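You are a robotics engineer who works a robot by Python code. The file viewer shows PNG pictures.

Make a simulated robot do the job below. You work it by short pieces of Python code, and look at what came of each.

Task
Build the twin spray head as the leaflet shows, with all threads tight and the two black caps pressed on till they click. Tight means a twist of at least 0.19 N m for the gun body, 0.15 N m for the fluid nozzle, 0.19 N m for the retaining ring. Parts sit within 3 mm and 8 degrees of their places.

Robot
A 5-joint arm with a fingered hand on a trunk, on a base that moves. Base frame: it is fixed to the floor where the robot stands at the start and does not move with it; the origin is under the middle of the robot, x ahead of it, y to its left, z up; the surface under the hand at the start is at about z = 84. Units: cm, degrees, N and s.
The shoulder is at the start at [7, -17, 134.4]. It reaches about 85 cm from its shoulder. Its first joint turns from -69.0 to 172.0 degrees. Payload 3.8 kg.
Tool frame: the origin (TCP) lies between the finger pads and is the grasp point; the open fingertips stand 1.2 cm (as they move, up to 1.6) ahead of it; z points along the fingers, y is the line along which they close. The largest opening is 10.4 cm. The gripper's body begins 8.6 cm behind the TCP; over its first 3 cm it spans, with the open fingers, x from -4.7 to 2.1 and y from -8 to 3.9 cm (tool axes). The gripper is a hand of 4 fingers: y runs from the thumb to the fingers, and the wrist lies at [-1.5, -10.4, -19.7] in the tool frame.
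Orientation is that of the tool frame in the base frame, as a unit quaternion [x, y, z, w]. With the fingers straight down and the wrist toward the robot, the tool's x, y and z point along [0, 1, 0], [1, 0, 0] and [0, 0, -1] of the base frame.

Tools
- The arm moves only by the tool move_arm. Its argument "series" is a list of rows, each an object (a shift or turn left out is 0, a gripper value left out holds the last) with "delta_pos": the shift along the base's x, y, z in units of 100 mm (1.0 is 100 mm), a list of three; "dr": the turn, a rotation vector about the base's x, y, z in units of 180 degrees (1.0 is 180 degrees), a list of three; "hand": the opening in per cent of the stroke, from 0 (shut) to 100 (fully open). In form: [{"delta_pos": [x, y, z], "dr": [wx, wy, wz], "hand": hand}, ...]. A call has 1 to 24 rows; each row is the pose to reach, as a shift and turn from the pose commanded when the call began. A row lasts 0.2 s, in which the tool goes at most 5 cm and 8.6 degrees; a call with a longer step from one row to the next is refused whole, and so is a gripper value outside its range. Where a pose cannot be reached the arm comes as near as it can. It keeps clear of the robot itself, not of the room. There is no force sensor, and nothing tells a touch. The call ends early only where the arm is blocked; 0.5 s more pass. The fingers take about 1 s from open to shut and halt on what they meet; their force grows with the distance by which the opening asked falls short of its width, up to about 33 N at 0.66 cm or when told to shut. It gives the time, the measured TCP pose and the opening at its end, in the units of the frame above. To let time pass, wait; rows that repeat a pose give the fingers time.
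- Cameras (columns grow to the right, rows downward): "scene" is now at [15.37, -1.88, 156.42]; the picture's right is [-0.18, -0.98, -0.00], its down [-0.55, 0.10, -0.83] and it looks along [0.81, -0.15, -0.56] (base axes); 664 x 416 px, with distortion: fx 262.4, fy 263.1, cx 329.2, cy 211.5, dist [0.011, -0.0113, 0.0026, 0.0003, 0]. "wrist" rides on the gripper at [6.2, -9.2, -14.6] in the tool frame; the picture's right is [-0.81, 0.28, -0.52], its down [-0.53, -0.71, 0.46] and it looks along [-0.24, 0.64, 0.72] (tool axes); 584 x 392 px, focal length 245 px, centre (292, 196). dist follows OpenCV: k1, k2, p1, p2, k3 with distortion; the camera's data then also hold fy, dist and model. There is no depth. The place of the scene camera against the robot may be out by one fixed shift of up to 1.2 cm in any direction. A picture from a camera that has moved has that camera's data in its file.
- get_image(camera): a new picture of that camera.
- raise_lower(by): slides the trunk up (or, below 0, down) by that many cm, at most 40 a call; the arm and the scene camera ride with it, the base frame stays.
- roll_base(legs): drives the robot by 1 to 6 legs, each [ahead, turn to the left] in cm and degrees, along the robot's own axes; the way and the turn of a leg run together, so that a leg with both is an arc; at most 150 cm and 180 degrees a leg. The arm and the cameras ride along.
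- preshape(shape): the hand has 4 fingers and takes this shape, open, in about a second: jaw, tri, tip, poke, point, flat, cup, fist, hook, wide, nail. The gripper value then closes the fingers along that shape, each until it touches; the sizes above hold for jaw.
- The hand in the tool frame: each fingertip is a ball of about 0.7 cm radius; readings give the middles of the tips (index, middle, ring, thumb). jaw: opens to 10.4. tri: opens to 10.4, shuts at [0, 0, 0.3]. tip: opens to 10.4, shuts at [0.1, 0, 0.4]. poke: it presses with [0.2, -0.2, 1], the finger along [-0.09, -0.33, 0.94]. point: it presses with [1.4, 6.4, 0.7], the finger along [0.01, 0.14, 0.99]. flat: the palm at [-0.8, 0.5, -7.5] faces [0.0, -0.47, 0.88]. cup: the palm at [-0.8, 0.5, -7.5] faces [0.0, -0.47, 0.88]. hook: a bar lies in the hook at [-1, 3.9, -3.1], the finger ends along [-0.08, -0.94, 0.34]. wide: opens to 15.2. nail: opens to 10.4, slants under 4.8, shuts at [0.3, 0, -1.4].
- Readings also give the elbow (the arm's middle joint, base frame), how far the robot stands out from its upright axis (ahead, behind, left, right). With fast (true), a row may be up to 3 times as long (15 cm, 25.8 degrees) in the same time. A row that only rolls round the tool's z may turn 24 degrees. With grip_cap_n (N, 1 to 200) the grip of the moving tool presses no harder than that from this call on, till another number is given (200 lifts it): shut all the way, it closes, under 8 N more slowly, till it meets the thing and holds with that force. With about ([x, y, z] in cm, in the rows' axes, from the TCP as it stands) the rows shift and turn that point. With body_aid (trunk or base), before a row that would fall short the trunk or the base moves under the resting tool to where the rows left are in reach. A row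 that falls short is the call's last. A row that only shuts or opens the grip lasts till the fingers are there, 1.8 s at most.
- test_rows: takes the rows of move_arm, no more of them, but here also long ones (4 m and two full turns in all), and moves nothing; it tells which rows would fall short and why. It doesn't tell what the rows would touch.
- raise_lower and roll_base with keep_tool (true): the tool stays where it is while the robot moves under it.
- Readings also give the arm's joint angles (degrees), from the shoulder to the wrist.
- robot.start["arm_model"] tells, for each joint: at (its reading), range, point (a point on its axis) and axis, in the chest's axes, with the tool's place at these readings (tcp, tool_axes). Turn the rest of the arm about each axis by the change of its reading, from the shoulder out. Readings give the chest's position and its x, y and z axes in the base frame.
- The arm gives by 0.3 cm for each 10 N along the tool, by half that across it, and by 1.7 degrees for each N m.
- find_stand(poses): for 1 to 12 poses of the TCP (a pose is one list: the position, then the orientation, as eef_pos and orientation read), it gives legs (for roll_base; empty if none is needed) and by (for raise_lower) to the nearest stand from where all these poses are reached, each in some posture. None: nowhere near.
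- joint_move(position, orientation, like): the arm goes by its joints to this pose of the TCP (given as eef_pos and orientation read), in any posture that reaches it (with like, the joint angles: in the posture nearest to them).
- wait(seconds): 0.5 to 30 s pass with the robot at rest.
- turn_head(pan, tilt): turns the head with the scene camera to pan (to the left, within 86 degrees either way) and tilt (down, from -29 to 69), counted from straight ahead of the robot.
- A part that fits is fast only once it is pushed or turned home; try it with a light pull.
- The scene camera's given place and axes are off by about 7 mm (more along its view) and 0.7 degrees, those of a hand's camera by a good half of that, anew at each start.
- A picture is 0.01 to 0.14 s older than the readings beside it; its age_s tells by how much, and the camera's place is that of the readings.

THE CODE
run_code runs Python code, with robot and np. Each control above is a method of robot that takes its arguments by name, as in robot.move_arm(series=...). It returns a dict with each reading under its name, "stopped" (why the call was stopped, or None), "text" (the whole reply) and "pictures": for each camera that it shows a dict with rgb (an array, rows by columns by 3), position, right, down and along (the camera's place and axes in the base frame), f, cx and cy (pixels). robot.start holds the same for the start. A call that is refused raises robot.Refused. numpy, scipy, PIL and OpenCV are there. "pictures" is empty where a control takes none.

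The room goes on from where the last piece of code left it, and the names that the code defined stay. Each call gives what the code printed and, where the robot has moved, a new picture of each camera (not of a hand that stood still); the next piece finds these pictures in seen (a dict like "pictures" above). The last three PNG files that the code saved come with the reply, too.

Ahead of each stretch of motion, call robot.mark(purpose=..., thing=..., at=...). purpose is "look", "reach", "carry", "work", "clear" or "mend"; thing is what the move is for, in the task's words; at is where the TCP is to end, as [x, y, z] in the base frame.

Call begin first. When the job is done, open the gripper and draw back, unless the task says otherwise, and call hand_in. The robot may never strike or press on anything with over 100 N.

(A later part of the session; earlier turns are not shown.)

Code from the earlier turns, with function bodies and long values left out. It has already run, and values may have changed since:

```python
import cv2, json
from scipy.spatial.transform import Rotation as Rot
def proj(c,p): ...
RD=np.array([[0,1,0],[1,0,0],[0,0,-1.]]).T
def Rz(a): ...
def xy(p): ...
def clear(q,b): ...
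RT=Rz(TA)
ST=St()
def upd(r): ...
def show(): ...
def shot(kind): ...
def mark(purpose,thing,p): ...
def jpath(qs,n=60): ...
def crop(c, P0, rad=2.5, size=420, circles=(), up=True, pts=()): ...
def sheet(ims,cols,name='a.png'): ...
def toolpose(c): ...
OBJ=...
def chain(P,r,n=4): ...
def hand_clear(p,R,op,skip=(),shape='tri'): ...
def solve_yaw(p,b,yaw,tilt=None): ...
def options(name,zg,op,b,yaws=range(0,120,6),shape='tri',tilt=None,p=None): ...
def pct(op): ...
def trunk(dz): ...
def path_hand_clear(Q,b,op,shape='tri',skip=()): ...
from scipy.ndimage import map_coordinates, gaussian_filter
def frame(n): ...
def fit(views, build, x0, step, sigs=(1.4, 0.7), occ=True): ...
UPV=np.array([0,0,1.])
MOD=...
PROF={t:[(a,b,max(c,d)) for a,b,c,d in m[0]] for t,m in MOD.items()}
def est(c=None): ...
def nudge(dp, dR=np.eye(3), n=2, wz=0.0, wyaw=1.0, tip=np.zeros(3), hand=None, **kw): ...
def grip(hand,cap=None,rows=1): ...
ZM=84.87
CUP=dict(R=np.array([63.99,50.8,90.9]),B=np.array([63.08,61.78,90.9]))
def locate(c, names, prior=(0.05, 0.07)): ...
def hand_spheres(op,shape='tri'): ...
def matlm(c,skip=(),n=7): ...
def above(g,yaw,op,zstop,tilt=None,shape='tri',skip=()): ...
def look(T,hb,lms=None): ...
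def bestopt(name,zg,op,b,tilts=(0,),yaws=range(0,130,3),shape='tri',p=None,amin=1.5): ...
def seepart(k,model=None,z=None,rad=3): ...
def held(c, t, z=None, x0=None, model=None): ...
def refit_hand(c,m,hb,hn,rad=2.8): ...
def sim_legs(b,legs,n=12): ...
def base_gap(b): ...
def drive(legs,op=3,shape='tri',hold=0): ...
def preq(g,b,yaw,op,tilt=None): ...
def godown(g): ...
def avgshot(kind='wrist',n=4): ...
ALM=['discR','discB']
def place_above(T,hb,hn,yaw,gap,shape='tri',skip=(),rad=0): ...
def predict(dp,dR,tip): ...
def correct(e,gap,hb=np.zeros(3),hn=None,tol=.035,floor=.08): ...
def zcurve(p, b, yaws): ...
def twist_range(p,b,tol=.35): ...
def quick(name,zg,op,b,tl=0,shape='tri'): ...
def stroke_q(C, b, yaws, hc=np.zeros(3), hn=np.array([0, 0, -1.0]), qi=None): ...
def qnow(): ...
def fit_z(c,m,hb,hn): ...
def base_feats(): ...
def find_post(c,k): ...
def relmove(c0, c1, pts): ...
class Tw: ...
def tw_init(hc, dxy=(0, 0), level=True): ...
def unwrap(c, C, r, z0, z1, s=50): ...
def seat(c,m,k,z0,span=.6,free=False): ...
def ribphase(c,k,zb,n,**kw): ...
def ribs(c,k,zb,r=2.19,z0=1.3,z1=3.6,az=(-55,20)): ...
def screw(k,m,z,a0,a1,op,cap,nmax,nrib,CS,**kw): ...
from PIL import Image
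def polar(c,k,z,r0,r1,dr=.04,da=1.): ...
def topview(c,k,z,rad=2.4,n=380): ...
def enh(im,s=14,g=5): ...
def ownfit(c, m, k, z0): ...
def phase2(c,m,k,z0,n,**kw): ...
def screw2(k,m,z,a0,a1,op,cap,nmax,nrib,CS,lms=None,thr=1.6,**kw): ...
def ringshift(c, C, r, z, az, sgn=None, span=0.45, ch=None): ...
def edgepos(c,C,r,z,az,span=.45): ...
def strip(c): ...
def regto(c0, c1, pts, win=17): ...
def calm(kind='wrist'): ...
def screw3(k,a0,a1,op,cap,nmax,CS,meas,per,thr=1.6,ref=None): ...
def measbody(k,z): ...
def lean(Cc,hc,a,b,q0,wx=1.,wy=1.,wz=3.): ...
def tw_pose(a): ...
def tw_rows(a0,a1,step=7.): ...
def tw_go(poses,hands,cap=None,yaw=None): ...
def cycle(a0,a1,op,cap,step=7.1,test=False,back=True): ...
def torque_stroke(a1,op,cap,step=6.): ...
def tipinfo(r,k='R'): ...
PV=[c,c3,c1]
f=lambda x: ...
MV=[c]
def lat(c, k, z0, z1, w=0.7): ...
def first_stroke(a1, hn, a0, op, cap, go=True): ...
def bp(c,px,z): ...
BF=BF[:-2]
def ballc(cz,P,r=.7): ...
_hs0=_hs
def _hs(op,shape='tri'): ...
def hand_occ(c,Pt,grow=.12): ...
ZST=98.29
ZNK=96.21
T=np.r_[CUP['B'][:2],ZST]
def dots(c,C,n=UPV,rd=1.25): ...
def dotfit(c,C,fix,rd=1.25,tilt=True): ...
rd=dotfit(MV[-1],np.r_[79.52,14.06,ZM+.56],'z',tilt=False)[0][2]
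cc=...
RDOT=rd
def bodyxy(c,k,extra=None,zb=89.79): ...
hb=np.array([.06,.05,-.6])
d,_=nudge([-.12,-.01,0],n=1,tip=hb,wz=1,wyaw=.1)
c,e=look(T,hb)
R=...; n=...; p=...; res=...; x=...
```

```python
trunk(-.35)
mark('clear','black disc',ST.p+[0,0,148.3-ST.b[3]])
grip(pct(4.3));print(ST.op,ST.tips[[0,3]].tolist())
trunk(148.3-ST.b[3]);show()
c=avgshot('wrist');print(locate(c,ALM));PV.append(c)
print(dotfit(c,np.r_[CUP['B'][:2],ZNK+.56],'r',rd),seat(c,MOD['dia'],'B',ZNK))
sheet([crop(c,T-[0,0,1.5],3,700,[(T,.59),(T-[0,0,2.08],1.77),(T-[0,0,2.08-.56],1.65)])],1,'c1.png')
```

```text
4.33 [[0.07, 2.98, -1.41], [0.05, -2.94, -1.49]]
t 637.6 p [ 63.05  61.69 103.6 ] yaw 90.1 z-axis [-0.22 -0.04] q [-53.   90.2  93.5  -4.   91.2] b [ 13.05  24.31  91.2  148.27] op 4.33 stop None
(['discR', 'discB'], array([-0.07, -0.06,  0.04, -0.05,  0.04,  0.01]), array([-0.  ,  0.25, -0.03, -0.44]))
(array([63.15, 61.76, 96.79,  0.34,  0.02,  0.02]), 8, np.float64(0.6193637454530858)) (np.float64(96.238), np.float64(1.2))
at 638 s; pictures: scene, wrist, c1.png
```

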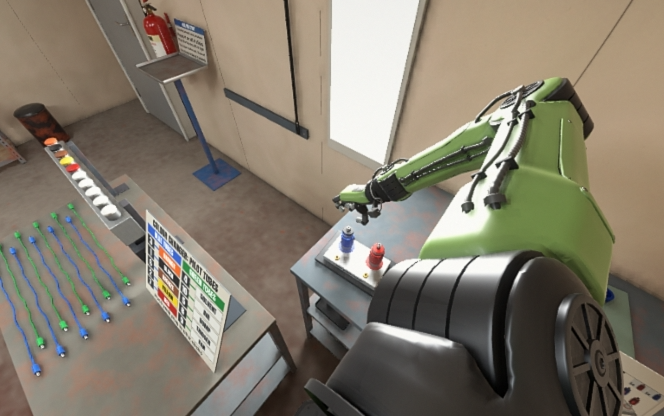

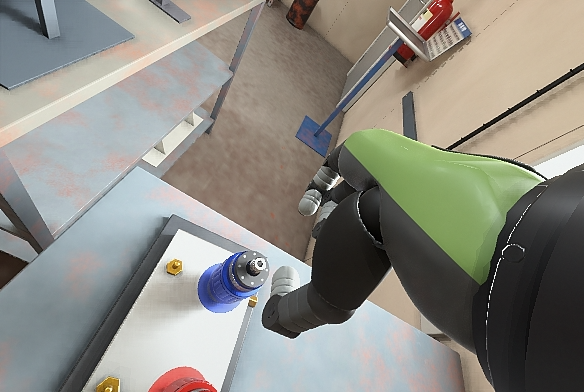

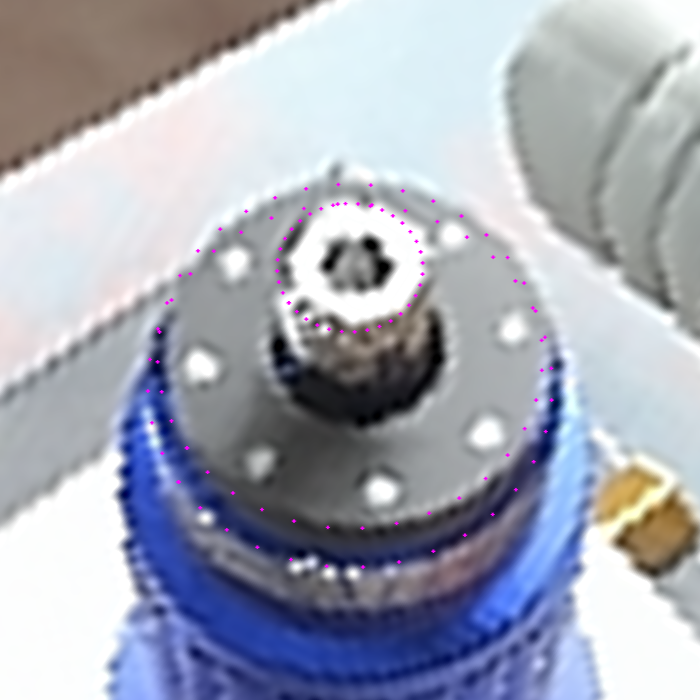

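```python
for b in [(13,13.7,50),(13,13.7,55),(13,13.7,60),(13,13.7,65)]:
    bestopt('diaB',84.15,4.4,b,shape='nail')
options('diaB',84.15,4.4,(13,13.7,55),range(18,78,6),shape='nail')
for b in [(13,13.7,45),(13,13.7,50),(13,13.7,55),(13,8,50),(13,8,55)]:
    bestopt('washA',84.15,3.3,b,shape='nail')
for b in [(13,13.7,55),(13,13.7,60),(13,13.7,65),(13,24.2,50),(13,24.2,55)]:
    bestopt('washB',84.15,3.3,b,shape='nail')
```

```text
diaB [13.  13.7 50. ] tilt 0 yaws 18 18 best yaw 18 z 120.3 arm 1.7 hand -0.6 ndlA [-63. 106.  59.  12. 134.]
diaB [13.  13.7 55. ] tilt 0 yaws 15 18 best yaw 15 z 122.7 arm 2.0 hand -0.6 ndlA [-64. 100.  57.  10. 134.]
diaB [13.  13.7 60. ] tilt 0 yaws 15 18 best yaw 15 z 124.4 arm 1.9 hand -0.6 ndlA [-63.  92.  54.  11. 131.]
diaB [13.  13.7 65. ] tilt 0 yaws 12 15 best yaw 12 z 126.1 arm 1.8 hand -0.6 ndlA [-64.  86.  51.  11. 132.]
18 hand -0.6 ndlA [(122.3, [-62, 99, 56, 12, 131], 1.8)]
24 hand -0.5 ndlA [(121.3, [-60, 97, 54, 18, 123], 0.9)]
30 hand -0.1 ndlA [(120.2, [-57, 97, 52, 24, 117], 0.1)]
36 hand 0.3 ndlA [(118.9, [-56, 96, 49, 30, 112], -0.7)]
42 hand 0.7 acB [(117.2, [-55, 97, 45, 37, 107], -1.5)]
48 hand 0.4 acB [(115.2, [-54, 97, 41, 45, 103], -2.7)]
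54 hand 0.1 acB [(112.5, [-53, 99, 36, 53, 99], -4.6)]
60 hand 0.1 acB [(93.1, [-52, 109, 5, 89, 105], -4.5), (108.7, [-53, 101, 30, 63, 97], -5.0)]
washA [13.  13.7 45. ] tilt 0 none -0.4
washA [13.  13.7 50. ] tilt 0 none -0.5
washA [13.  13.7 55. ] tilt 0 none -0.6
washA [13  8 50] tilt 0 none 1.3
washA [13  8 55] tilt 0 none 1.1
washB [13.  13.7 55. ] tilt 0 yaws 24 36 best yaw 27 z 119.7 arm 2.7 hand 0.4 acB [-63. 110.  62.  10. 134.]
washB [13.  13.7 60. ] tilt 0 yaws 24 36 best yaw 27 z 121.9 arm 2.8 hand 0.4 acB [-62. 102.  60.  10. 130.]
washB [13.  13.7 65. ] tilt 0 yaws 24 36 best yaw 27 z 123.8 arm 2.7 hand 0.4 acB [-61.  95.  57.  11. 127.]
washB [13.  24.2 50. ] tilt 0 yaws 18 18 best yaw 18 z 120.1 arm 1.8 hand 0.2 acB [-64. 108.  59.  11. 135.]
washB [13.  24.2 55. ] tilt 0 yaws 18 18 best yaw 18 z 122.0 arm 1.8 hand 0.2 acB [-63. 100.  57.  12. 132.]
at 638 s; pictures: none, as the robot has not moved
```

```python
print({k:PROF[k] for k in ('holder','peg','ac','noz','cap','ring','wash','dia')})
def overlay(c,shape,op,f=4,box=(130,360,150,420)):
    p,R=toolpose(c);S=hand_spheres(op,shape);im=np.array(Image.fromarray(c['rgb']).resize((584*f,392*f),Image.BICUBIC));im=np.clip(255*(im/255.)**.7,0,255).astype(np.uint8)
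    for s in S:
        P=xy(p+R@s[:3]);u=np.ravel(proj(c,P));D=(P-c['position'])@c['along'];cv2.circle(im,tuple(((u+.5)*f).round().astype(int)),int(s[3]/D*245*f),(255,0,255),1)
    return im[box[0]*f:box[1]*f,box[2]*f:box[3]*f]
Image.fromarray(overlay(c,'nail',4.33)).save('c1.png')
s=avgshot('scene',8);p,R=ST.p,ST.R
sheet([crop(s,p+[0,0,3],9,900,[ballc(s,p+R@ST.tips[i]) for i in (0,3)])],1,'c2.png')
```

```text
{'holder': [(0, 1.0, 0.72)], 'peg': [(0, 0.45, 0.9), (0.45, 0.8, 0.5)], 'ac': [(0, 0.25, 1.68), (0.25, 3.35, 1.39), (3.35, 4.1, 1.3)], 'noz': [(0, 1.1, 1.03), (1.1, 2.1, 0.92)], 'cap': [(0, 1.2, 1.08), (1.2, 1.9, 1.06)], 'ring': [(0, 2.4, 2.24)], 'wash': [(0, 0.4, 1.12)], 'dia': [(0, 0.56, 1.65)]}
at 638 s; pictures: c1.png, c2.png
```

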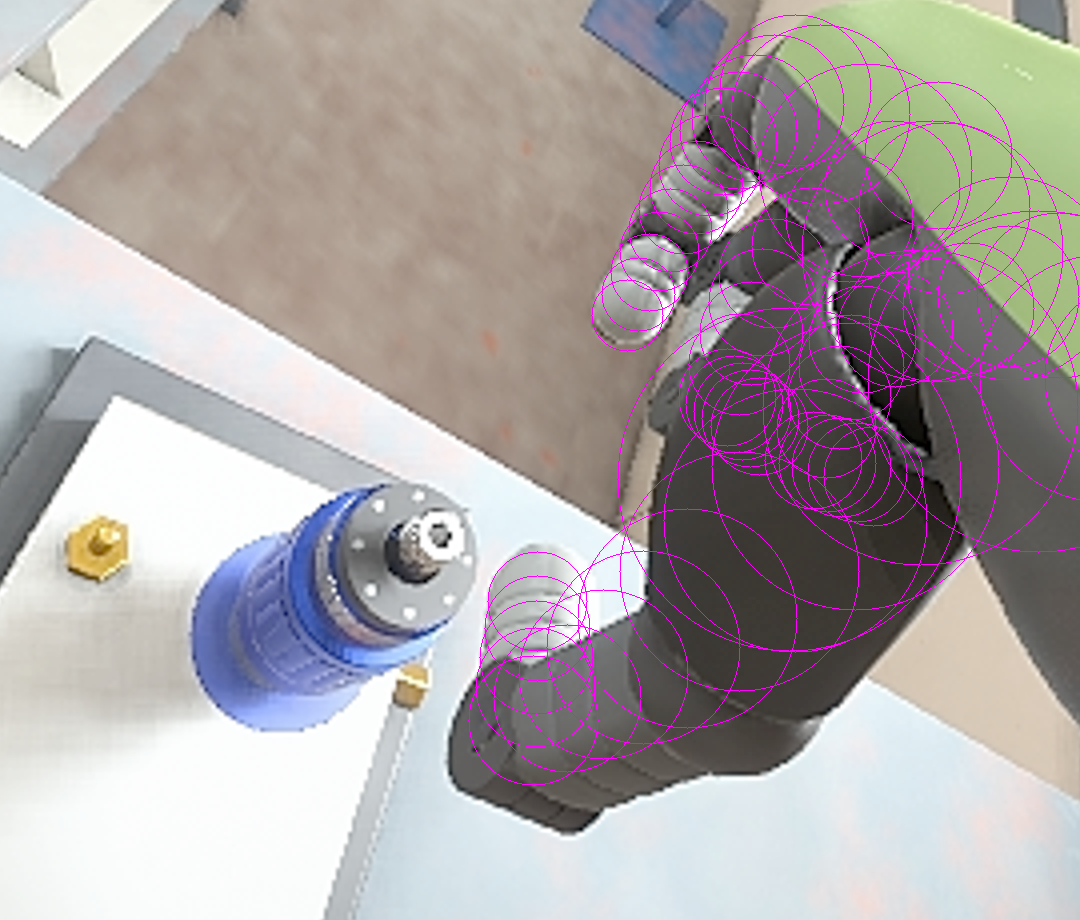

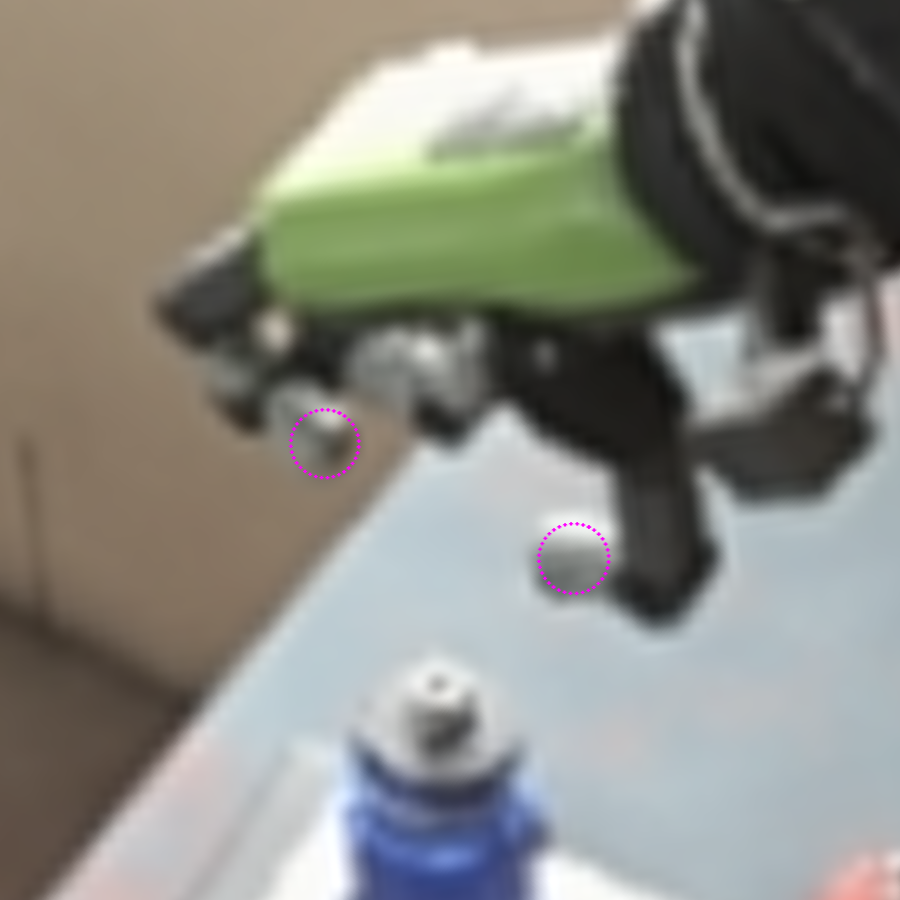

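```python
def _hs(op,shape='tri'):
    if shape!='nail': return _hs0(op,shape)
    a=op/2+.78
    S=chain([(.12,a-.1,-1.38),(.3,a+1.4,-2.4),(.8,a+2.1,-4.6),(1.3,3,-7.3)],[.68,.8,.95,1.1])
    S+=chain([(-.9,-.3,-5.),(-1,1.2,-3.8),(-1,3.3,-4.4),(-1.1,3.3,-7.7)],[.72,.8,.95,1.1])
    S+=chain([(.1,-a+.03,-1.48),(.05,-a-2.25,-2.15),(.3,-a-1.6,-5.8),(.3,-2.8,-9)],[.78,1.05,1.2,1.5])
    S+=chain([(-2.5,-.7,-5.4),(-2.7,.3,-3.8),(-3,2.8,-4.3),(-3.4,2.5,-7)],[.72,.8,.95,1.1])
    S+=[np.array([x,y,-8.9+.52*y,1.2]) for x in (-3.4,-1.1,1.2) for y in (-4,-2,0,2)]
    return np.array(S)
Image.fromarray(overlay(c,'nail',4.33)).save('c1.png')
for nm,op in (('diaB',4.3),('washA',3.3),('washB',3.3)):
    p=np.array([*OBJ[nm][1:3],84.15]);print(nm,[(a,round(float(hand_clear(p,Rz(a)@RD,op,[nm],'nail')[0]),1)) for a in range(0,140,6)])
def scan(nm,zg,op,shape,yaws,stands,tilts=((0,0),),top=6,hmin=.3):
    p=np.array([*OBJ[nm][1:3],zg]);out=[]
    for tl in tilts:
      for a in yaws:
        R=Rz(a)@RD@Rot.from_rotvec(np.radians([*tl,0])).as_matrix();hc=hand_clear(p,R,op,[nm],shape)[0]
        if hc<hmin: continue
        for b in stands:
            s,_=solve_yaw(p,b,a,tl)
            if not s: continue
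            z,q=max(s,key=lambda a:a[0])
            if q[0]>-64.5 and q[1]<144 and q[2]>15: out.append((round(float(clear(q,(*b,z)).min()),1),round(float(hc),1),a,tl,b,round(z,1),q.round().astype(int).tolist()))
    out.sort(key=lambda o:-min(o[0],2.5)-min(o[1],1))
    for o in out[:top]: print(nm,o)
    return out
ST13=[(13,v,h) for v in (-6,0,6,13.7) for h in (45,55,65,75)]
o=scan('diaB',84.15,4.3,'nail',range(36,60,4),ST13+[(15.3,v,52) for v in (-5,0,6,12)])
```

```text
diaB [(0, -0.7), (6, -0.8), (12, -0.8), (18, -0.8), (24, -0.6), (30, -0.2), (36, 0.2), (42, 0.5), (48, 0.1), (54, -0.2), (60, -0.3), (66, -0.2), (72, -0.6), (78, -0.9), (84, -1.1), (90, -1.0), (96, -0.8), (102, -0.4), (108, 0.0), (114, 0.5), (120, 0.6), (126, 0.7), (132, 0.9), (138, 1.2)]
washA [(0, -0.3), (6, -0.2), (12, -0.0), (18, 0.1), (24, 0.2), (30, 0.3), (36, 0.4), (42, 0.5), (48, 0.7), (54, 0.8), (60, 0.9), (66, 0.6), (72, 0.1), (78, -0.4), (84, -0.9), (90, -1.1), (96, -1.1), (102, -1.1), (108, -1.1), (114, -1.1), (120, -1.1), (126, -0.7), (132, -0.3), (138, 0.1)]
washB [(0, -0.5), (6, -0.2), (12, 0.0), (18, 0.2), (24, 0.4), (30, -0.0), (36, -0.5), (42, -0.9), (48, -1.1), (54, -1.1), (60, -1.0), (66, -0.6), (72, -0.5), (78, -0.4), (84, -0.2), (90, -0.2), (96, -0.7), (102, -1.1), (108, -1.1), (114, -1.1), (120, -1.1), (126, -1.1), (132, -1.0), (138, -0.5)]
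diaB (2.6, 0.5, 40, (0, 0), (13, -6, 65), np.float64(120.3), [-59, 102, 59, 16, 123])
diaB (3.9, 0.5, 40, (0, 0), (15.3, -5, 52), np.float64(115.8), [-58, 119, 70, 12, 129])
diaB (3.4, 0.5, 40, (0, 0), (15.3, 0, 52), np.float64(117.5), [-57, 112, 68, 14, 122])
diaB (2.6, 0.5, 40, (0, 0), (15.3, 6, 52), np.float64(119.1), [-56, 105, 64, 19, 115])
diaB (3.6, 0.4, 44, (0, 0), (15.3, -5, 52), np.float64(114.7), [-56, 118, 69, 16, 125])
diaB (3.0, 0.4, 44, (0, 0), (15.3, 0, 52), np.float64(116.6), [-55, 112, 67, 18, 118])
at 638 s; pictures: c1.png
```

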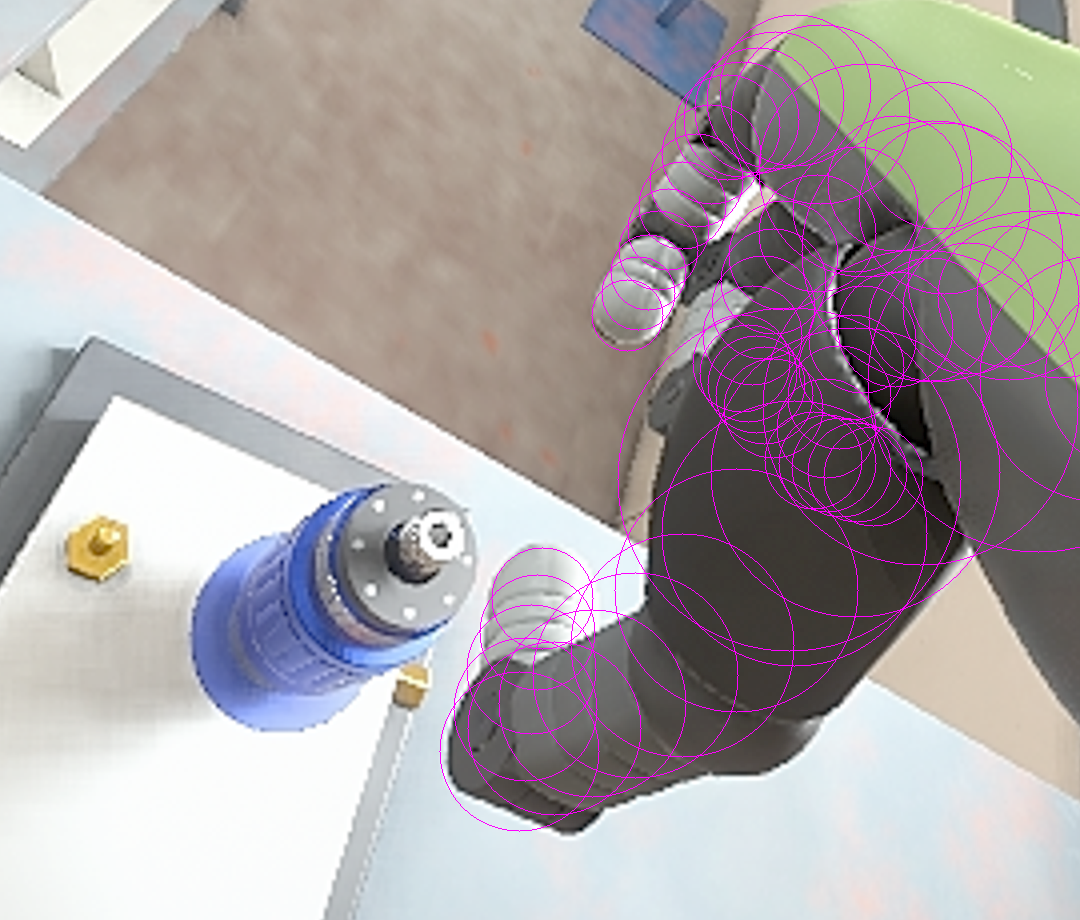

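```python
S2=[(u,v,h) for u in (13.,13.6) for v in (-3,0,3,6) for h in (52,60,68)]
o=scan('diaB',84.15,4.2,'nail',(39,41),S2,top=0);print([(x[4],x[2],x[0]) for x in o if x[0]>1.4])
o=scan('washA',84.15,3.2,'nail',(50,56,62),S2,top=0);print([(x[4],x[2],x[0]) for x in o if x[0]>1.9])
print([(h,round(base_gap((13.6,3,h,140)),1)) for h in range(50,105,6)])
for b in [(13.3,0,100),(13.3,0,106),(13.3,3,100),(13.3,3,106)]:
    bestopt('cupR',95.6,3,b,shape='nail',p=np.r_[CUP['R'][:2],95.6],yaws=range(60,130,4))
```

```text
[((13.6, -3, 60), 41, 2.7), ((13.6, -3, 68), 41, 2.7), ((13.6, -3, 60), 39, 2.8), ((13.6, -3, 68), 39, 2.8), ((13.6, 0, 60), 39, 2.5), ((13.6, 0, 68), 39, 2.4), ((13.6, 0, 60), 41, 2.3), ((13.6, 0, 68), 41, 2.2), ((13.0, -3, 60), 39, 2.3), ((13.0, -3, 68), 39, 2.3), ((13.0, -3, 60), 41, 2.1), ((13.0, -3, 68), 41, 2.1), ((13.6, -3, 52), 39, 2.1), ((13.6, 3, 60), 39, 2.0), ((13.0, 0, 60), 39, 1.9), ((13.6, -3, 52), 41, 1.8), ((13.6, 3, 60), 41, 1.8), ((13.0, 0, 68), 39, 1.8), ((13.6, 0, 52), 39, 1.8), ((13.6, 3, 68), 39, 1.8), ((13.0, 0, 60), 41, 1.7), ((13.0, 0, 68), 41, 1.6), ((13.6, 0, 52), 41, 1.6), ((13.6, 3, 68), 41, 1.6), ((13.0, 3, 60), 39, 1.5), ((13.6, 3, 52), 39, 1.5), ((13.6, 6, 60), 39, 1.5)]
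[((13.0, -3, 52), 56, 3.4), ((13.0, -3, 60), 56, 3.0), ((13.0, 0, 52), 56, 2.8), ((13.6, -3, 52), 56, 3.6), ((13.6, -3, 60), 56, 3.2), ((13.6, -3, 68), 56, 2.5), ((13.6, 0, 52), 56, 3.0), ((13.6, 0, 60), 56, 2.5), ((13.6, 3, 52), 56, 2.4), ((13.0, -3, 52), 62, 3.9), ((13.0, -3, 60), 62, 3.5), ((13.0, -3, 68), 62, 2.5), ((13.0, 0, 52), 62, 3.2), ((13.0, 0, 60), 62, 2.6), ((13.6, -3, 52), 62, 4.2), ((13.6, -3, 60), 62, 3.7), ((13.6, -3, 68), 62, 2.8), ((13.6, 0, 52), 62, 3.5), ((13.6, 0, 60), 62, 2.9), ((13.6, 3, 52), 62, 2.6), ((13.0, -3, 52), 50, 2.7), ((13.6, -3, 52), 50, 2.9), ((13.6, -3, 60), 50, 2.6), ((13.0, 0, 60), 56, 2.3), ((13.0, -3, 68), 56, 2.2), ((13.0, -3, 60), 50, 2.4), ((13.6, 0, 52), 50, 2.4), ((13.0, 3, 52), 62, 2.3), ((13.0, 3, 52), 56, 2.1), ((13.0, 0, 52), 50, 2.2), ((13.6, 3, 60), 62, 2.0)]
[(50, np.float64(3.1)), (56, np.float64(2.0)), (62, np.float64(1.1)), (68, np.float64(0.6)), (74, np.float64(0.4)), (80, np.float64(0.6)), (86, np.float64(1.1)), (92, np.float64(1.4)), (98, np.float64(0.7)), (104, np.float64(0.4))]
cupR [ 13.3   0.  100. ] tilt 0 yaws 68 128 best yaw 68 z 137.7 arm 5.9 hand 5.3 cupB [-64. 108.  85. -14. 135.]
cupR [ 13.3   0.  106. ] tilt 0 yaws 68 128 best yaw 68 z 140.1 arm 5.9 hand 5.3 cupB [-62.  97.  82. -14. 129.]
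cupR [ 13.3   3.  100. ] tilt 0 yaws 64 128 best yaw 64 z 139.4 arm 6.4 hand 5.5 cupB [-64. 104.  89. -20. 135.]
cupR [ 13.3   3.  106. ] tilt 0 yaws 64 128 best yaw 64 z 141.8 arm 6.4 hand 5.5 cupB [-62.  93.  86. -19. 129.]
at 638 s; pictures: none, as the robot has not moved
```

```python
PROF['cupDia']=PROF['cupBody'][:3]+[(8.73,9.3,1.65),(9.3,10.8,.59),(10.8,11.4,.2)];OBJ['cupB']=('cupDia',*OBJ['cupB'][1:])
g=np.array([*OBJ['diaB'][1:3],84.15]);mark('reach','black disc',g)
legs=[[-25.3,-1.8],[0,60-ST.b[2]+1.8]];Bs=sim_legs(ST.b,legs);print(Bs[-1])
s,R=solve_yaw(g,Bs[-1],41);zt,qg=max(s,key=lambda a:a[0]);print(zt,qg,[round(min(clear(q,b).min() for b in Bs),1) for q in (ST.q,qg)],path_hand_clear(jpath([ST.q,qg]),ST.b,4.3,'nail'))
preq(g,Bs[-1],41,4.2);drive(legs,op=4.2,shape='nail')
above(g,41,4.2,90.5,shape='nail',skip=['diaB'])
c,x=seepart('diaB',rad=4);MV.append(c)
```

```text
[ 13.18  -0.99  60.   148.27]
119.2155674777134 [-57.17 103.    58.78  19.63 118.64] [np.float64(-2.2), np.float64(15.7)] (np.float64(5.832014093988551), 'cupB')
drive: arm 15.7 base 0.8 hand 21.8 [ 13.19  -1.02  60.   148.23]
   landed [ 13.26  -0.23  59.84 148.1 ] None
trunk 119.4 [-56.97 102.26  58.58  19.96 117.74] arm clear 2.0 hand (np.float64(0.5477774845709817), 'ndlA')
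t 647.3 p [93.16  0.07 90.48] yaw 40.9 z-axis [-0.03 -0.11] q [-57.1 102.3  58.4  20.1 117.9] b [ 13.07  -0.28  59.87 125.85] op 4.28 stop None
7 [ 0.05 -0.15 -0.   -0.02 -0.05 -0.04] tcp [93.19  0.05 90.49] diaB [93.22  0.03] map [93.23  0.07] score 1.35
at 647 s; pictures: scene, wrist, c1.png
```

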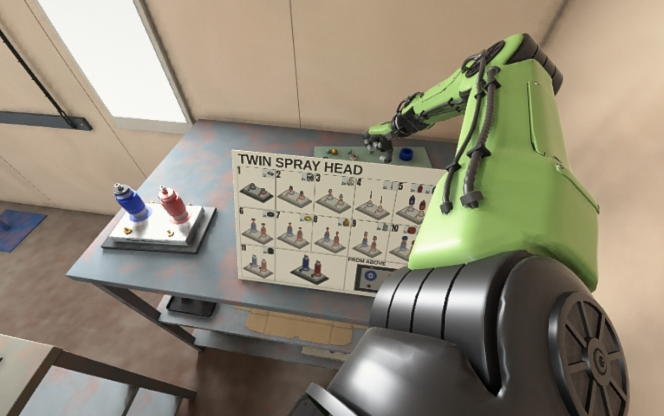

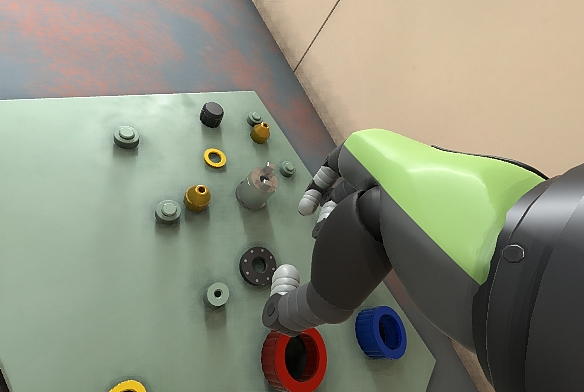

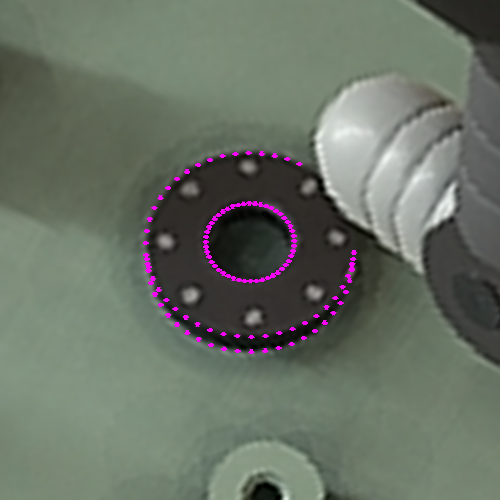

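```python
g=np.r_[x,ZM-.8]-ST.Re@np.array([.1,-.05,0]);godown(g)
c=shot('wrist');r=locate(c,matlm(c,['diaB']));est(c);print(r[0],r[1],ST.pe,g,ST.tips[[0,3]].tolist())
hb,hn,xx,s=held(c,'dia',x0=x);print(hb,xx,s)
Image.fromarray(c['rgb'][130:360,150:420]).resize((1080,920),Image.BICUBIC).save('c2.png')
```

```text
t 649.6 p [93.34  0.04 84.09] yaw 40.9 z-axis [ 0.08 -0.14] q [-57.1 102.4  58.1  20.3 117.9] b [ 13.02  -0.3   59.87 119.28] op 4.3 stop None
['ringR', 'nozA', 'washB', 'capA', 'nozB'] [-0.04  0.12 -0.05  0.12 -0.01  0.01] [93.32 -0.02 84.15] [93.33 -0.01 84.07] [[0.07, 2.98, -1.41], [0.1, -2.9, -1.53]]
[ 0.09 -0.03 -0.72] [93.24  0.03] 1.219435084920314
at 650 s; pictures: scene, wrist, c2.png
```

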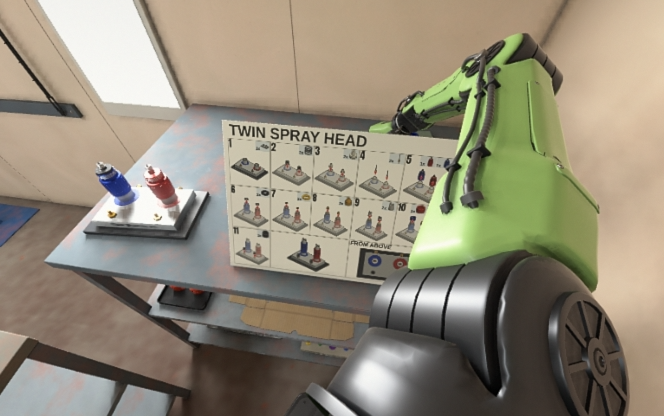

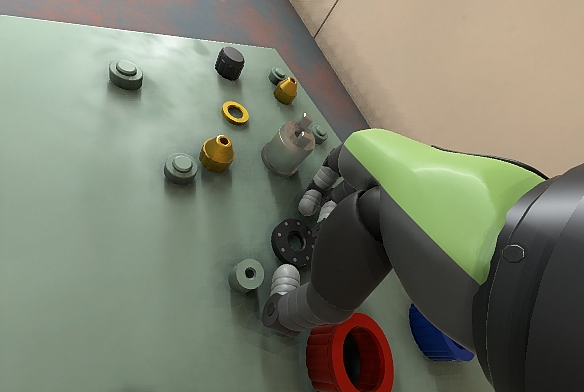

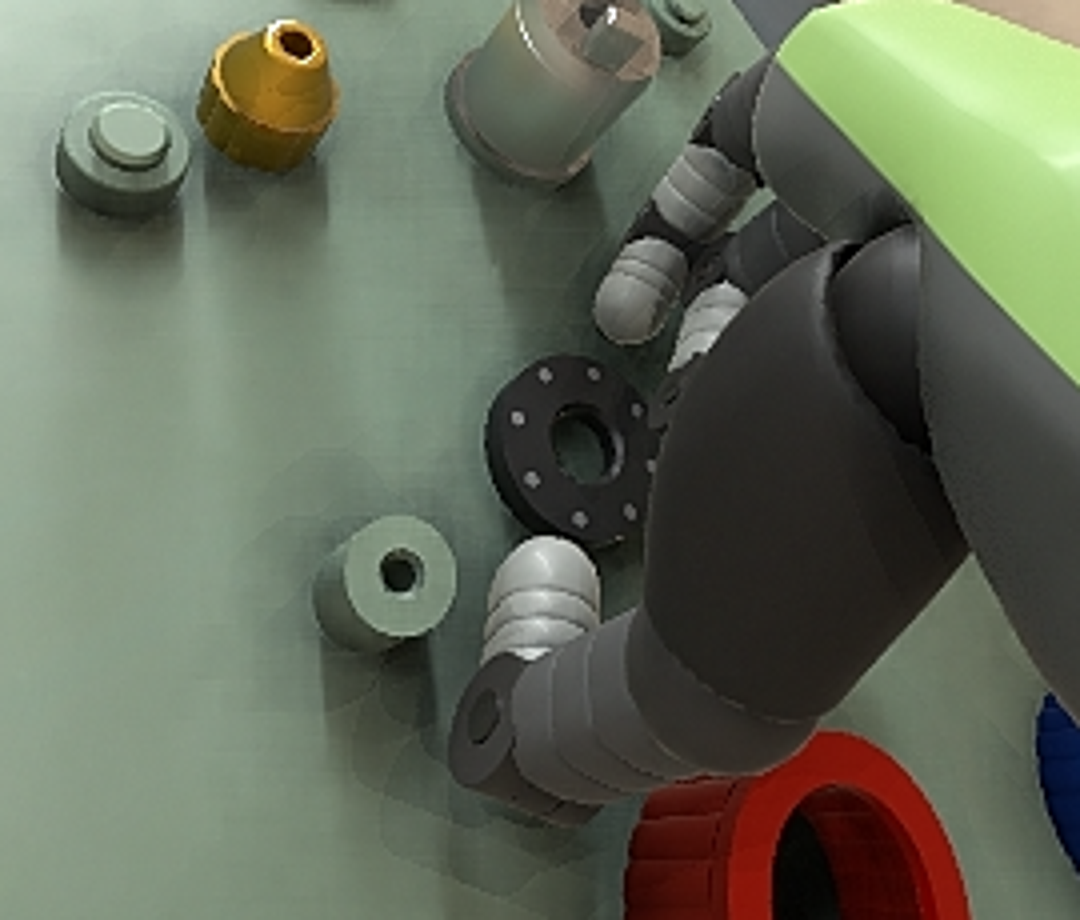

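```python
grip(0,5);print(ST.tips[[0,3]].tolist(),ST.op);mark('carry','black disc',np.r_[CUP['R'][:2],95.7])
trunk(4.5);c=shot('wrist');est(c);print(ST.pe,ST.tips[[0,3]].tolist(),ST.op)
hb=np.array([.06,.05,-.6]);p,R=toolpose(c);x,n,res=dotfit(c,p+R@hb+[0,0,.56],'r',rd);print(x.round(3),n,round(res,2),'tool',(R.T@(x[:3]-[0,0,.56]-p)).round(3))
x,ims=refit_hand(c,MOD['dia'],hb,np.array([0,0,-1.]),2.8);sheet(ims,2,'c1.png')
```

```text
[[0.2, 2.13, -1.34], [0.26, -2.44, -1.48]] 3.25
[93.21 -0.04 88.47] [[0.19, 1.95, -1.27], [0.25, -2.32, -1.41]] 2.65
[93.37  0.02 89.46  0.14 -0.08 -0.09] 4 0.08 tool [-0.02  0.09 -0.43]
in hand: was [0.06 0.05 0.   0.  ] free [-0.08  0.16  0.26 -0.54] 1.28 no tilt [ 0.04 -0.12] 1.34
at 651 s; pictures: scene, wrist, c1.png
```

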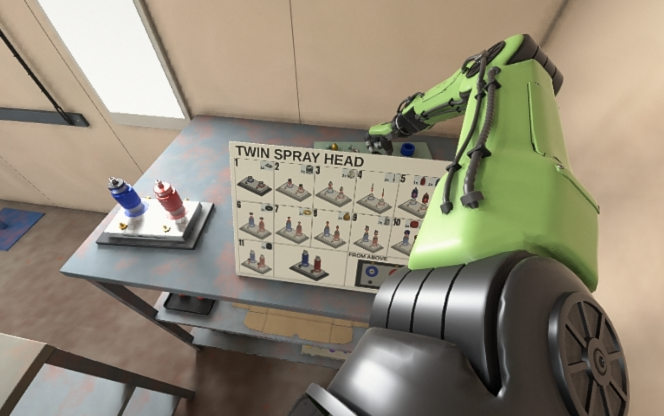

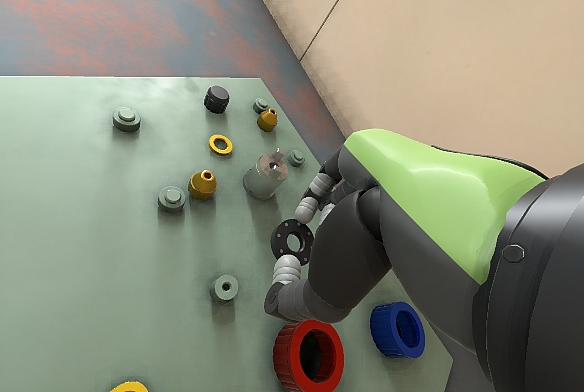

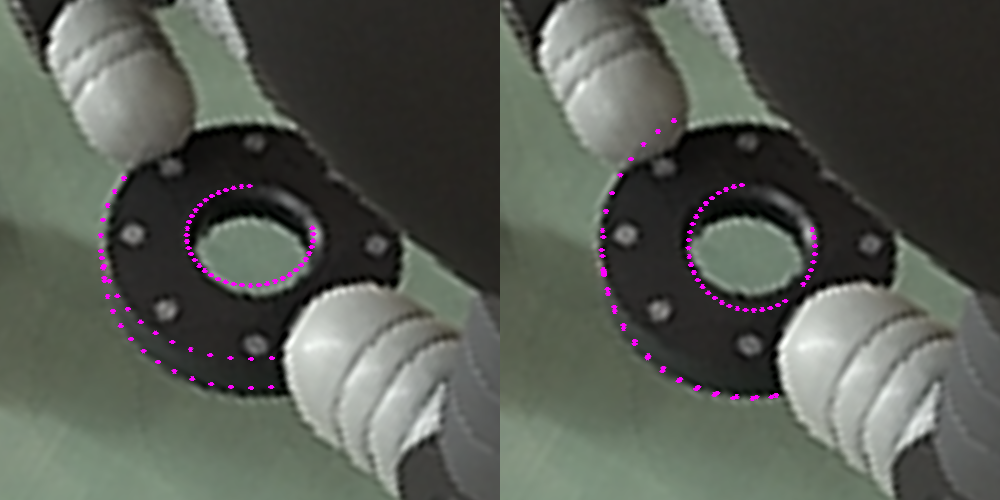

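```python
OBJ.pop('diaB');hb=np.array([.03,.03,-.55]);hn=np.array([0,0,-1.])
trunk(148.3-ST.b[3])
drive([[0,104-ST.b[2]]],op=2.7,shape='nail')
T=np.r_[CUP['R'][:2],ZST]
place_above(T,hb,hn,88,1.0,shape='nail',rad=1.7)
c,e=look(T,hb);print(ST.tips[[0,3]].tolist(),ST.op,bodyxy(c,'R'))
def dots(c,C,n=UPV,rd=1.25):
    from scipy.ndimage import map_coordinates
    Rm=frame(np.array(n,float));a=np.radians(np.arange(0,360,1.5));Pt=C+(np.c_[np.cos(a),np.sin(a),0*a]*rd)@Rm.T;g=c['rgb'].astype(float).mean(2)
    h=gaussian_filter(g,.8)-gaussian_filter(g,2.);u=proj(c,Pt@RT.T);v=map_coordinates(h,u[:,::-1].T,order=1);v[hand_occ(c,Pt,-.05)]=0;v=np.clip(v,0,None)
    ph=np.angle((np.sqrt(v)*np.exp(8j*a)).sum())/8;A=ph+np.arange(8)*np.pi/4;P8=C+(np.c_[np.cos(A),np.sin(A),0*A]*rd)@Rm.T;out=[]
    for i,(P,u) in enumerate(zip(P8,proj(c,P8@RT.T))):
        if hand_occ(c,P[None],-.3)[0]: continue
        for it in range(6):
            Y,X=np.mgrid[int(u[1])-4:int(u[1])+6,int(u[0])-4:int(u[0])+6];r2=(X-u[0])**2+(Y-u[1])**2;ring=g[Y,X][(r2>5)&(r2<10)];bg=np.median(ring);w=np.clip(g[Y,X]-bg,0,None)*np.exp(-(r2/5.5)**2);u=np.array([(w*X).sum(),(w*Y).sum()])/(w.sum()+1e-9) if w.sum()>0 else u
        pk=g[Y,X][r2<1.5].max()-bg
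        if pk>15 and np.percentile(ring,80)-bg<pk*.5: out.append((i,u))
    return ph,out
def dpose(c,hb):
    p,R=toolpose(c);x,n,res=dotfit(c,p+R@hb+[0,0,.56],'r',RDOT);nn=np.r_[x[4:],1];nn/=np.linalg.norm(nn);B=x[:3]-.56*nn
    print('disc bottom-T',(B-T).round(3),'tilt',np.degrees(x[4:]).round(1),n,round(res,2),'tool',(R.T@(B-p)).round(3));return R.T@(B-p),R.T@nn
h2,n2=dpose(c,hb)
sheet([crop(c,T,2.5,700,[(T,.59),(T-[0,0,2.08],.59),(T-[0,0,2.08],1.77)])],1,'c1.png')
```

```text
drive: arm 15.5 base 0.9 hand 16.1 [ 13.13  -0.27 104.   148.06]
   landed [ 13.06  -0.24 103.57 148.37] None
trunk 139.8 [-54.81  94.79  76.72   3.97 107.4 ] arm clear 5.4
t 660.6 p [63.94 50.71 99.  ] yaw 88.2 z-axis [ 0.13 -0.09] q [-54.9  94.9  77.1   3.6 107.4] b [ 13.03  -0.14 103.55 140.95] op 2.65 stop None
['discR', 'discB'] [ 0.03  0.09 -0.01  0.02 -0.01  0.01] res 0.29 err [-0.05 -0.01  1.37]
[[0.4, 2.02, -1.47], [0.25, -2.32, -1.41]] 2.65 (array([-0.01, -0.03]), np.float64(1.24))
disc bottom-T [-0.11  0.03  1.36] tilt [ 3.  -5.6] 7 0.58 tool [ 0.09  0.07 -0.54]
at 661 s; pictures: scene, wrist, c1.png
```

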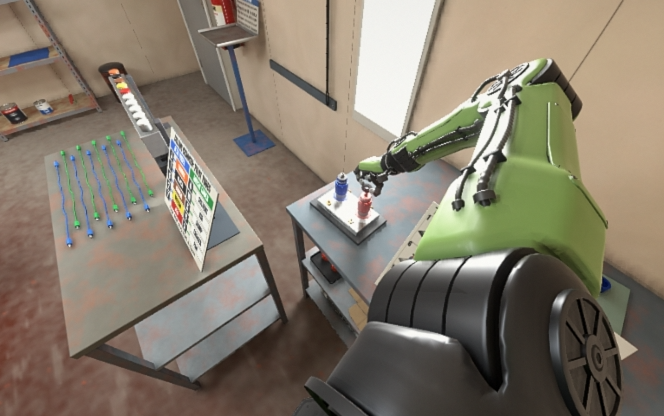

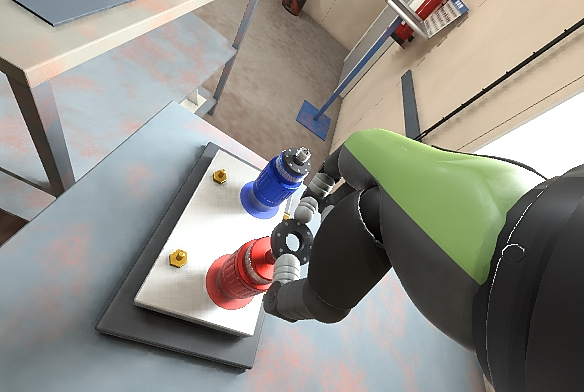

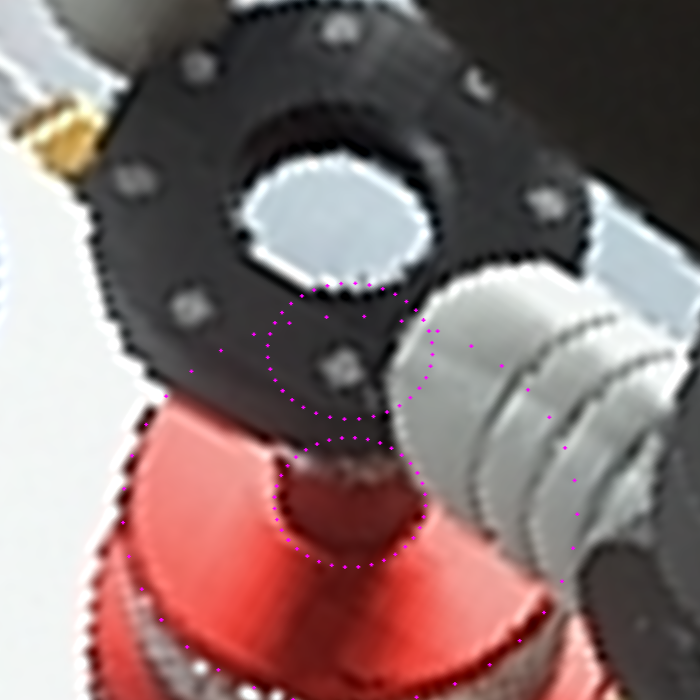

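```python
hb=h2;hn=n2;e=ST.pe+ST.Re@(hb+.2*hn)-T;e[2]-=.2;e[:2]-=[-.01,-.03];print(e)
correct(e,.2,hb)
c,e=look(T,hb);print(bodyxy(c,'R'));h2,n2=dpose(c,hb)
sheet([crop(c,T,2.5,700,[(T,.59),(T-[0,0,2.08],.59),(T-[0,0,2.08],1.77)])],1,'c1.png')
```

```text
[-0.09  0.04  1.36]
['discR', 'discB'] [ 0.03  0.05 -0.    0.02 -0.02  0.01] res 0.13 err [0.1  0.01 0.  ]
(array([0.  , 0.01]), np.float64(1.26))
disc bottom-T [ 0.08 -0.01  0.03] tilt [ 3.4 -5.5] 7 0.64 tool [ 0.11  0.05 -0.57]
at 662 s; pictures: scene, wrist, c1.png
```

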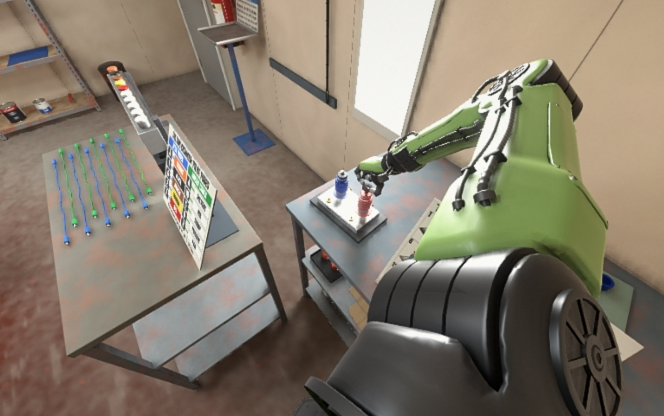

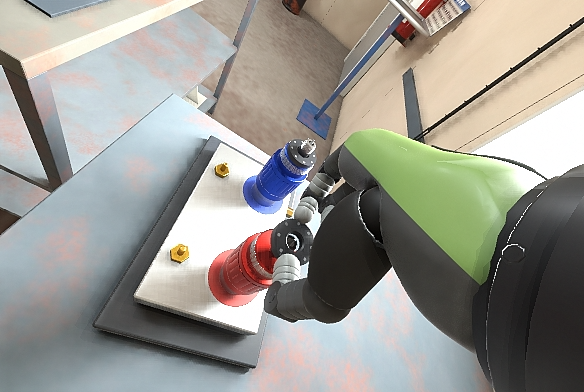

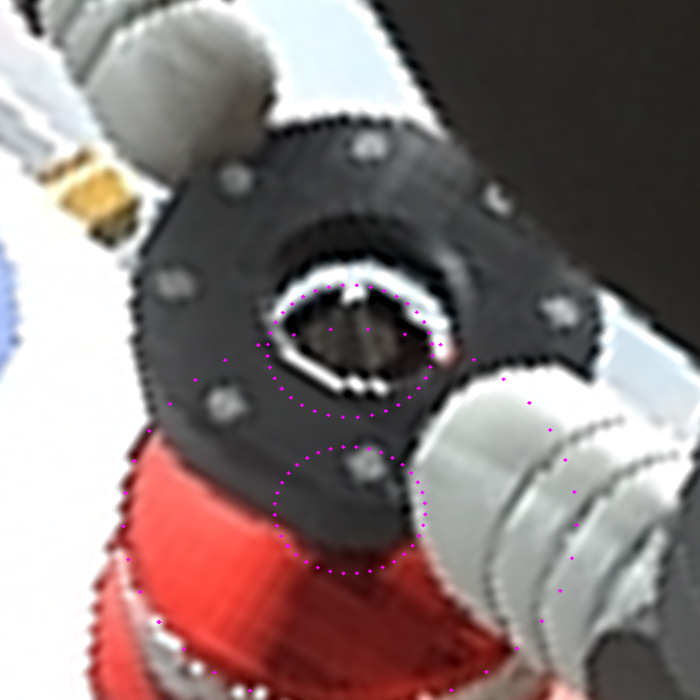

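```python
d,_=nudge([-.1,0,0],n=1,tip=hb,wz=1,wyaw=.1)
c,e=look(T,hb);h2,n2=dpose(c,hb);c_a=crop(c,T,2.5,600,[(T,.59)])
if np.hypot(*e[:2])<.07:
    trunk(-1.9);c,e=look(T,hb);print(ST.op,ST.tips[[0,3]].tolist());h2,n2=dpose(c,hb)
sheet([c_a,crop(c,T-[0,0,1],3,600,[(T,.59),(T-[0,0,2.08],1.77)])],2,'c1.png')
```

```text
['discR', 'discB'] [-0.04 -0.01 -0.06 -0.03  0.05 -0.  ] res 0.19 err [-0.05 -0.07  0.02]
disc bottom-T [-0.07 -0.08  0.05] tilt [ 3.3 -5.6] 7 0.61 tool [ 0.1   0.05 -0.57]
at 662 s; pictures: scene, wrist, c1.png
```

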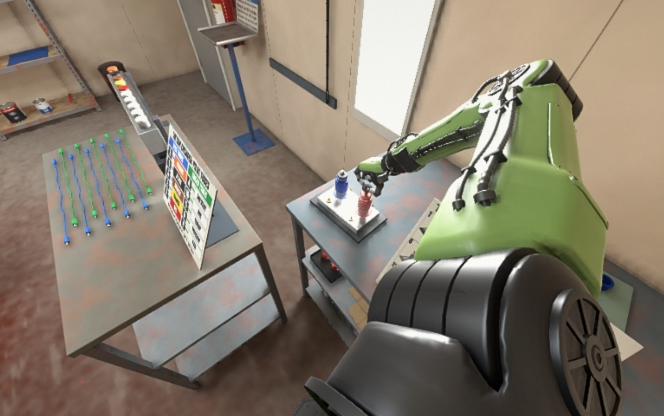

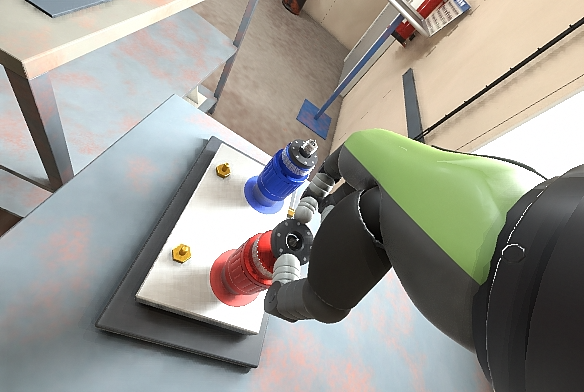

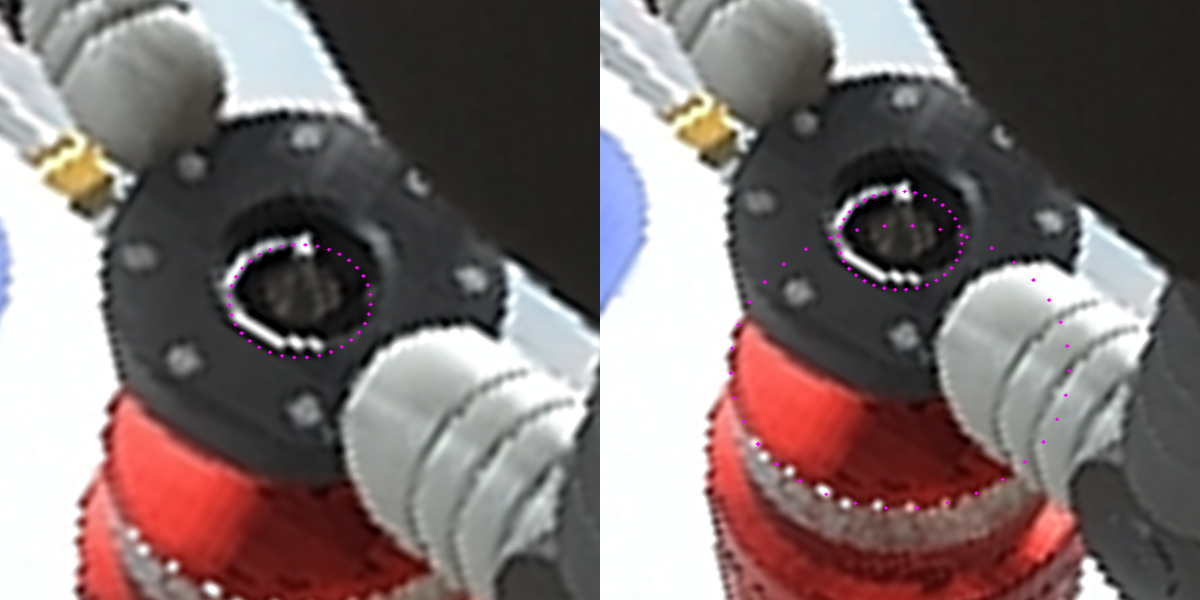

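```python
cprev=c;upd(robot.wait(seconds=.5));c,e=look(T,hb);h2,n2=dpose(c,hb);print(relmove(cprev,c,BF))
sheet([crop(c,T,2.5,600,[(T,.59)])],1,'c1.png')
```

```text
['discR', 'discB'] [-0.07 -0.02 -0.06 -0.04  0.07 -0.01] res 0.16 err [-0.07 -0.09  0.02]
disc bottom-T [-0.08 -0.1   0.02] tilt [ 2.9 -5.7] 7 0.63 tool [ 0.1   0.07 -0.55]
(array([-0.02, -0.01, -0.02]), np.float64(0.4747903422377533))
at 663 s; pictures: scene, wrist, c1.png
```

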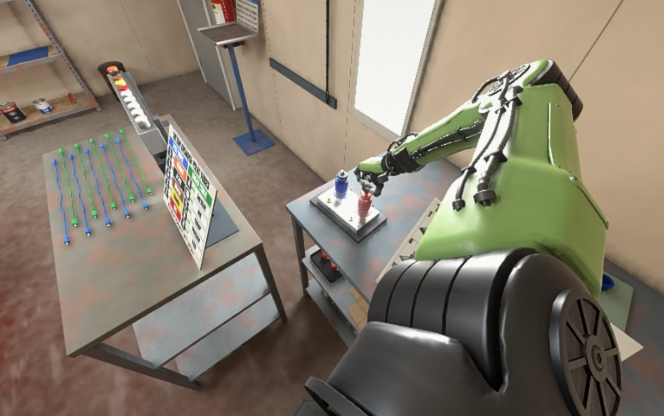

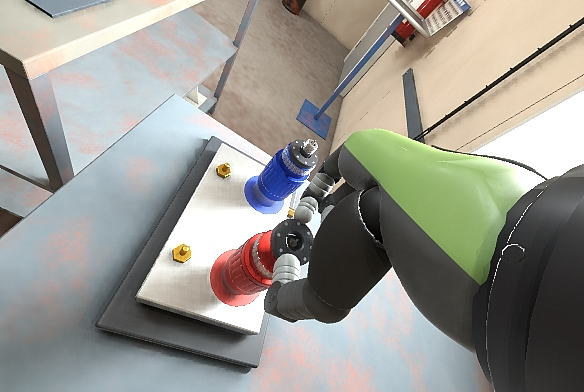

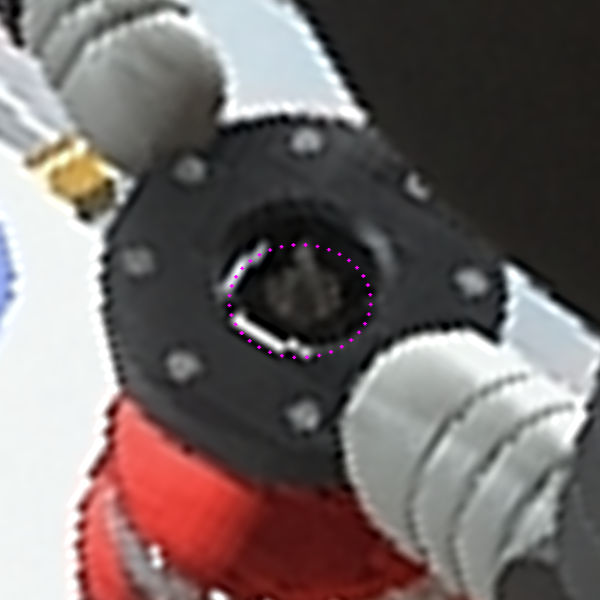

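```python
d,_=nudge([.06,.08,0],n=1,tip=hb,wz=1,wyaw=.1);print(d)
c,e=look(T,hb);h2,n2=dpose(c,hb);c_a=crop(c,T,2.5,600,[(T,.59)])
if np.hypot(*e[:2])<.075:
    trunk(-1.9);c,e=look(T,hb);print(ST.op,ST.tips[[0,3]].tolist());h2,n2=dpose(c,hb)
sheet([c_a,crop(c,T-[0,0,1],3,600,[(T,.59),(T-[0,0,2.08],1.77)])],2,'c1.png')
```

```text
[0.06 0.08 0.01]
['discR', 'discB'] [ 0.04 -0.05  0.   -0.04 -0.02  0.01] res 0.35 err [-0.08  0.07  0.06]
disc bottom-T [-0.1   0.06  0.08] tilt [ 3.3 -5.7] 7 0.57 tool [ 0.1   0.06 -0.56]
at 664 s; pictures: scene, wrist, c1.png
```

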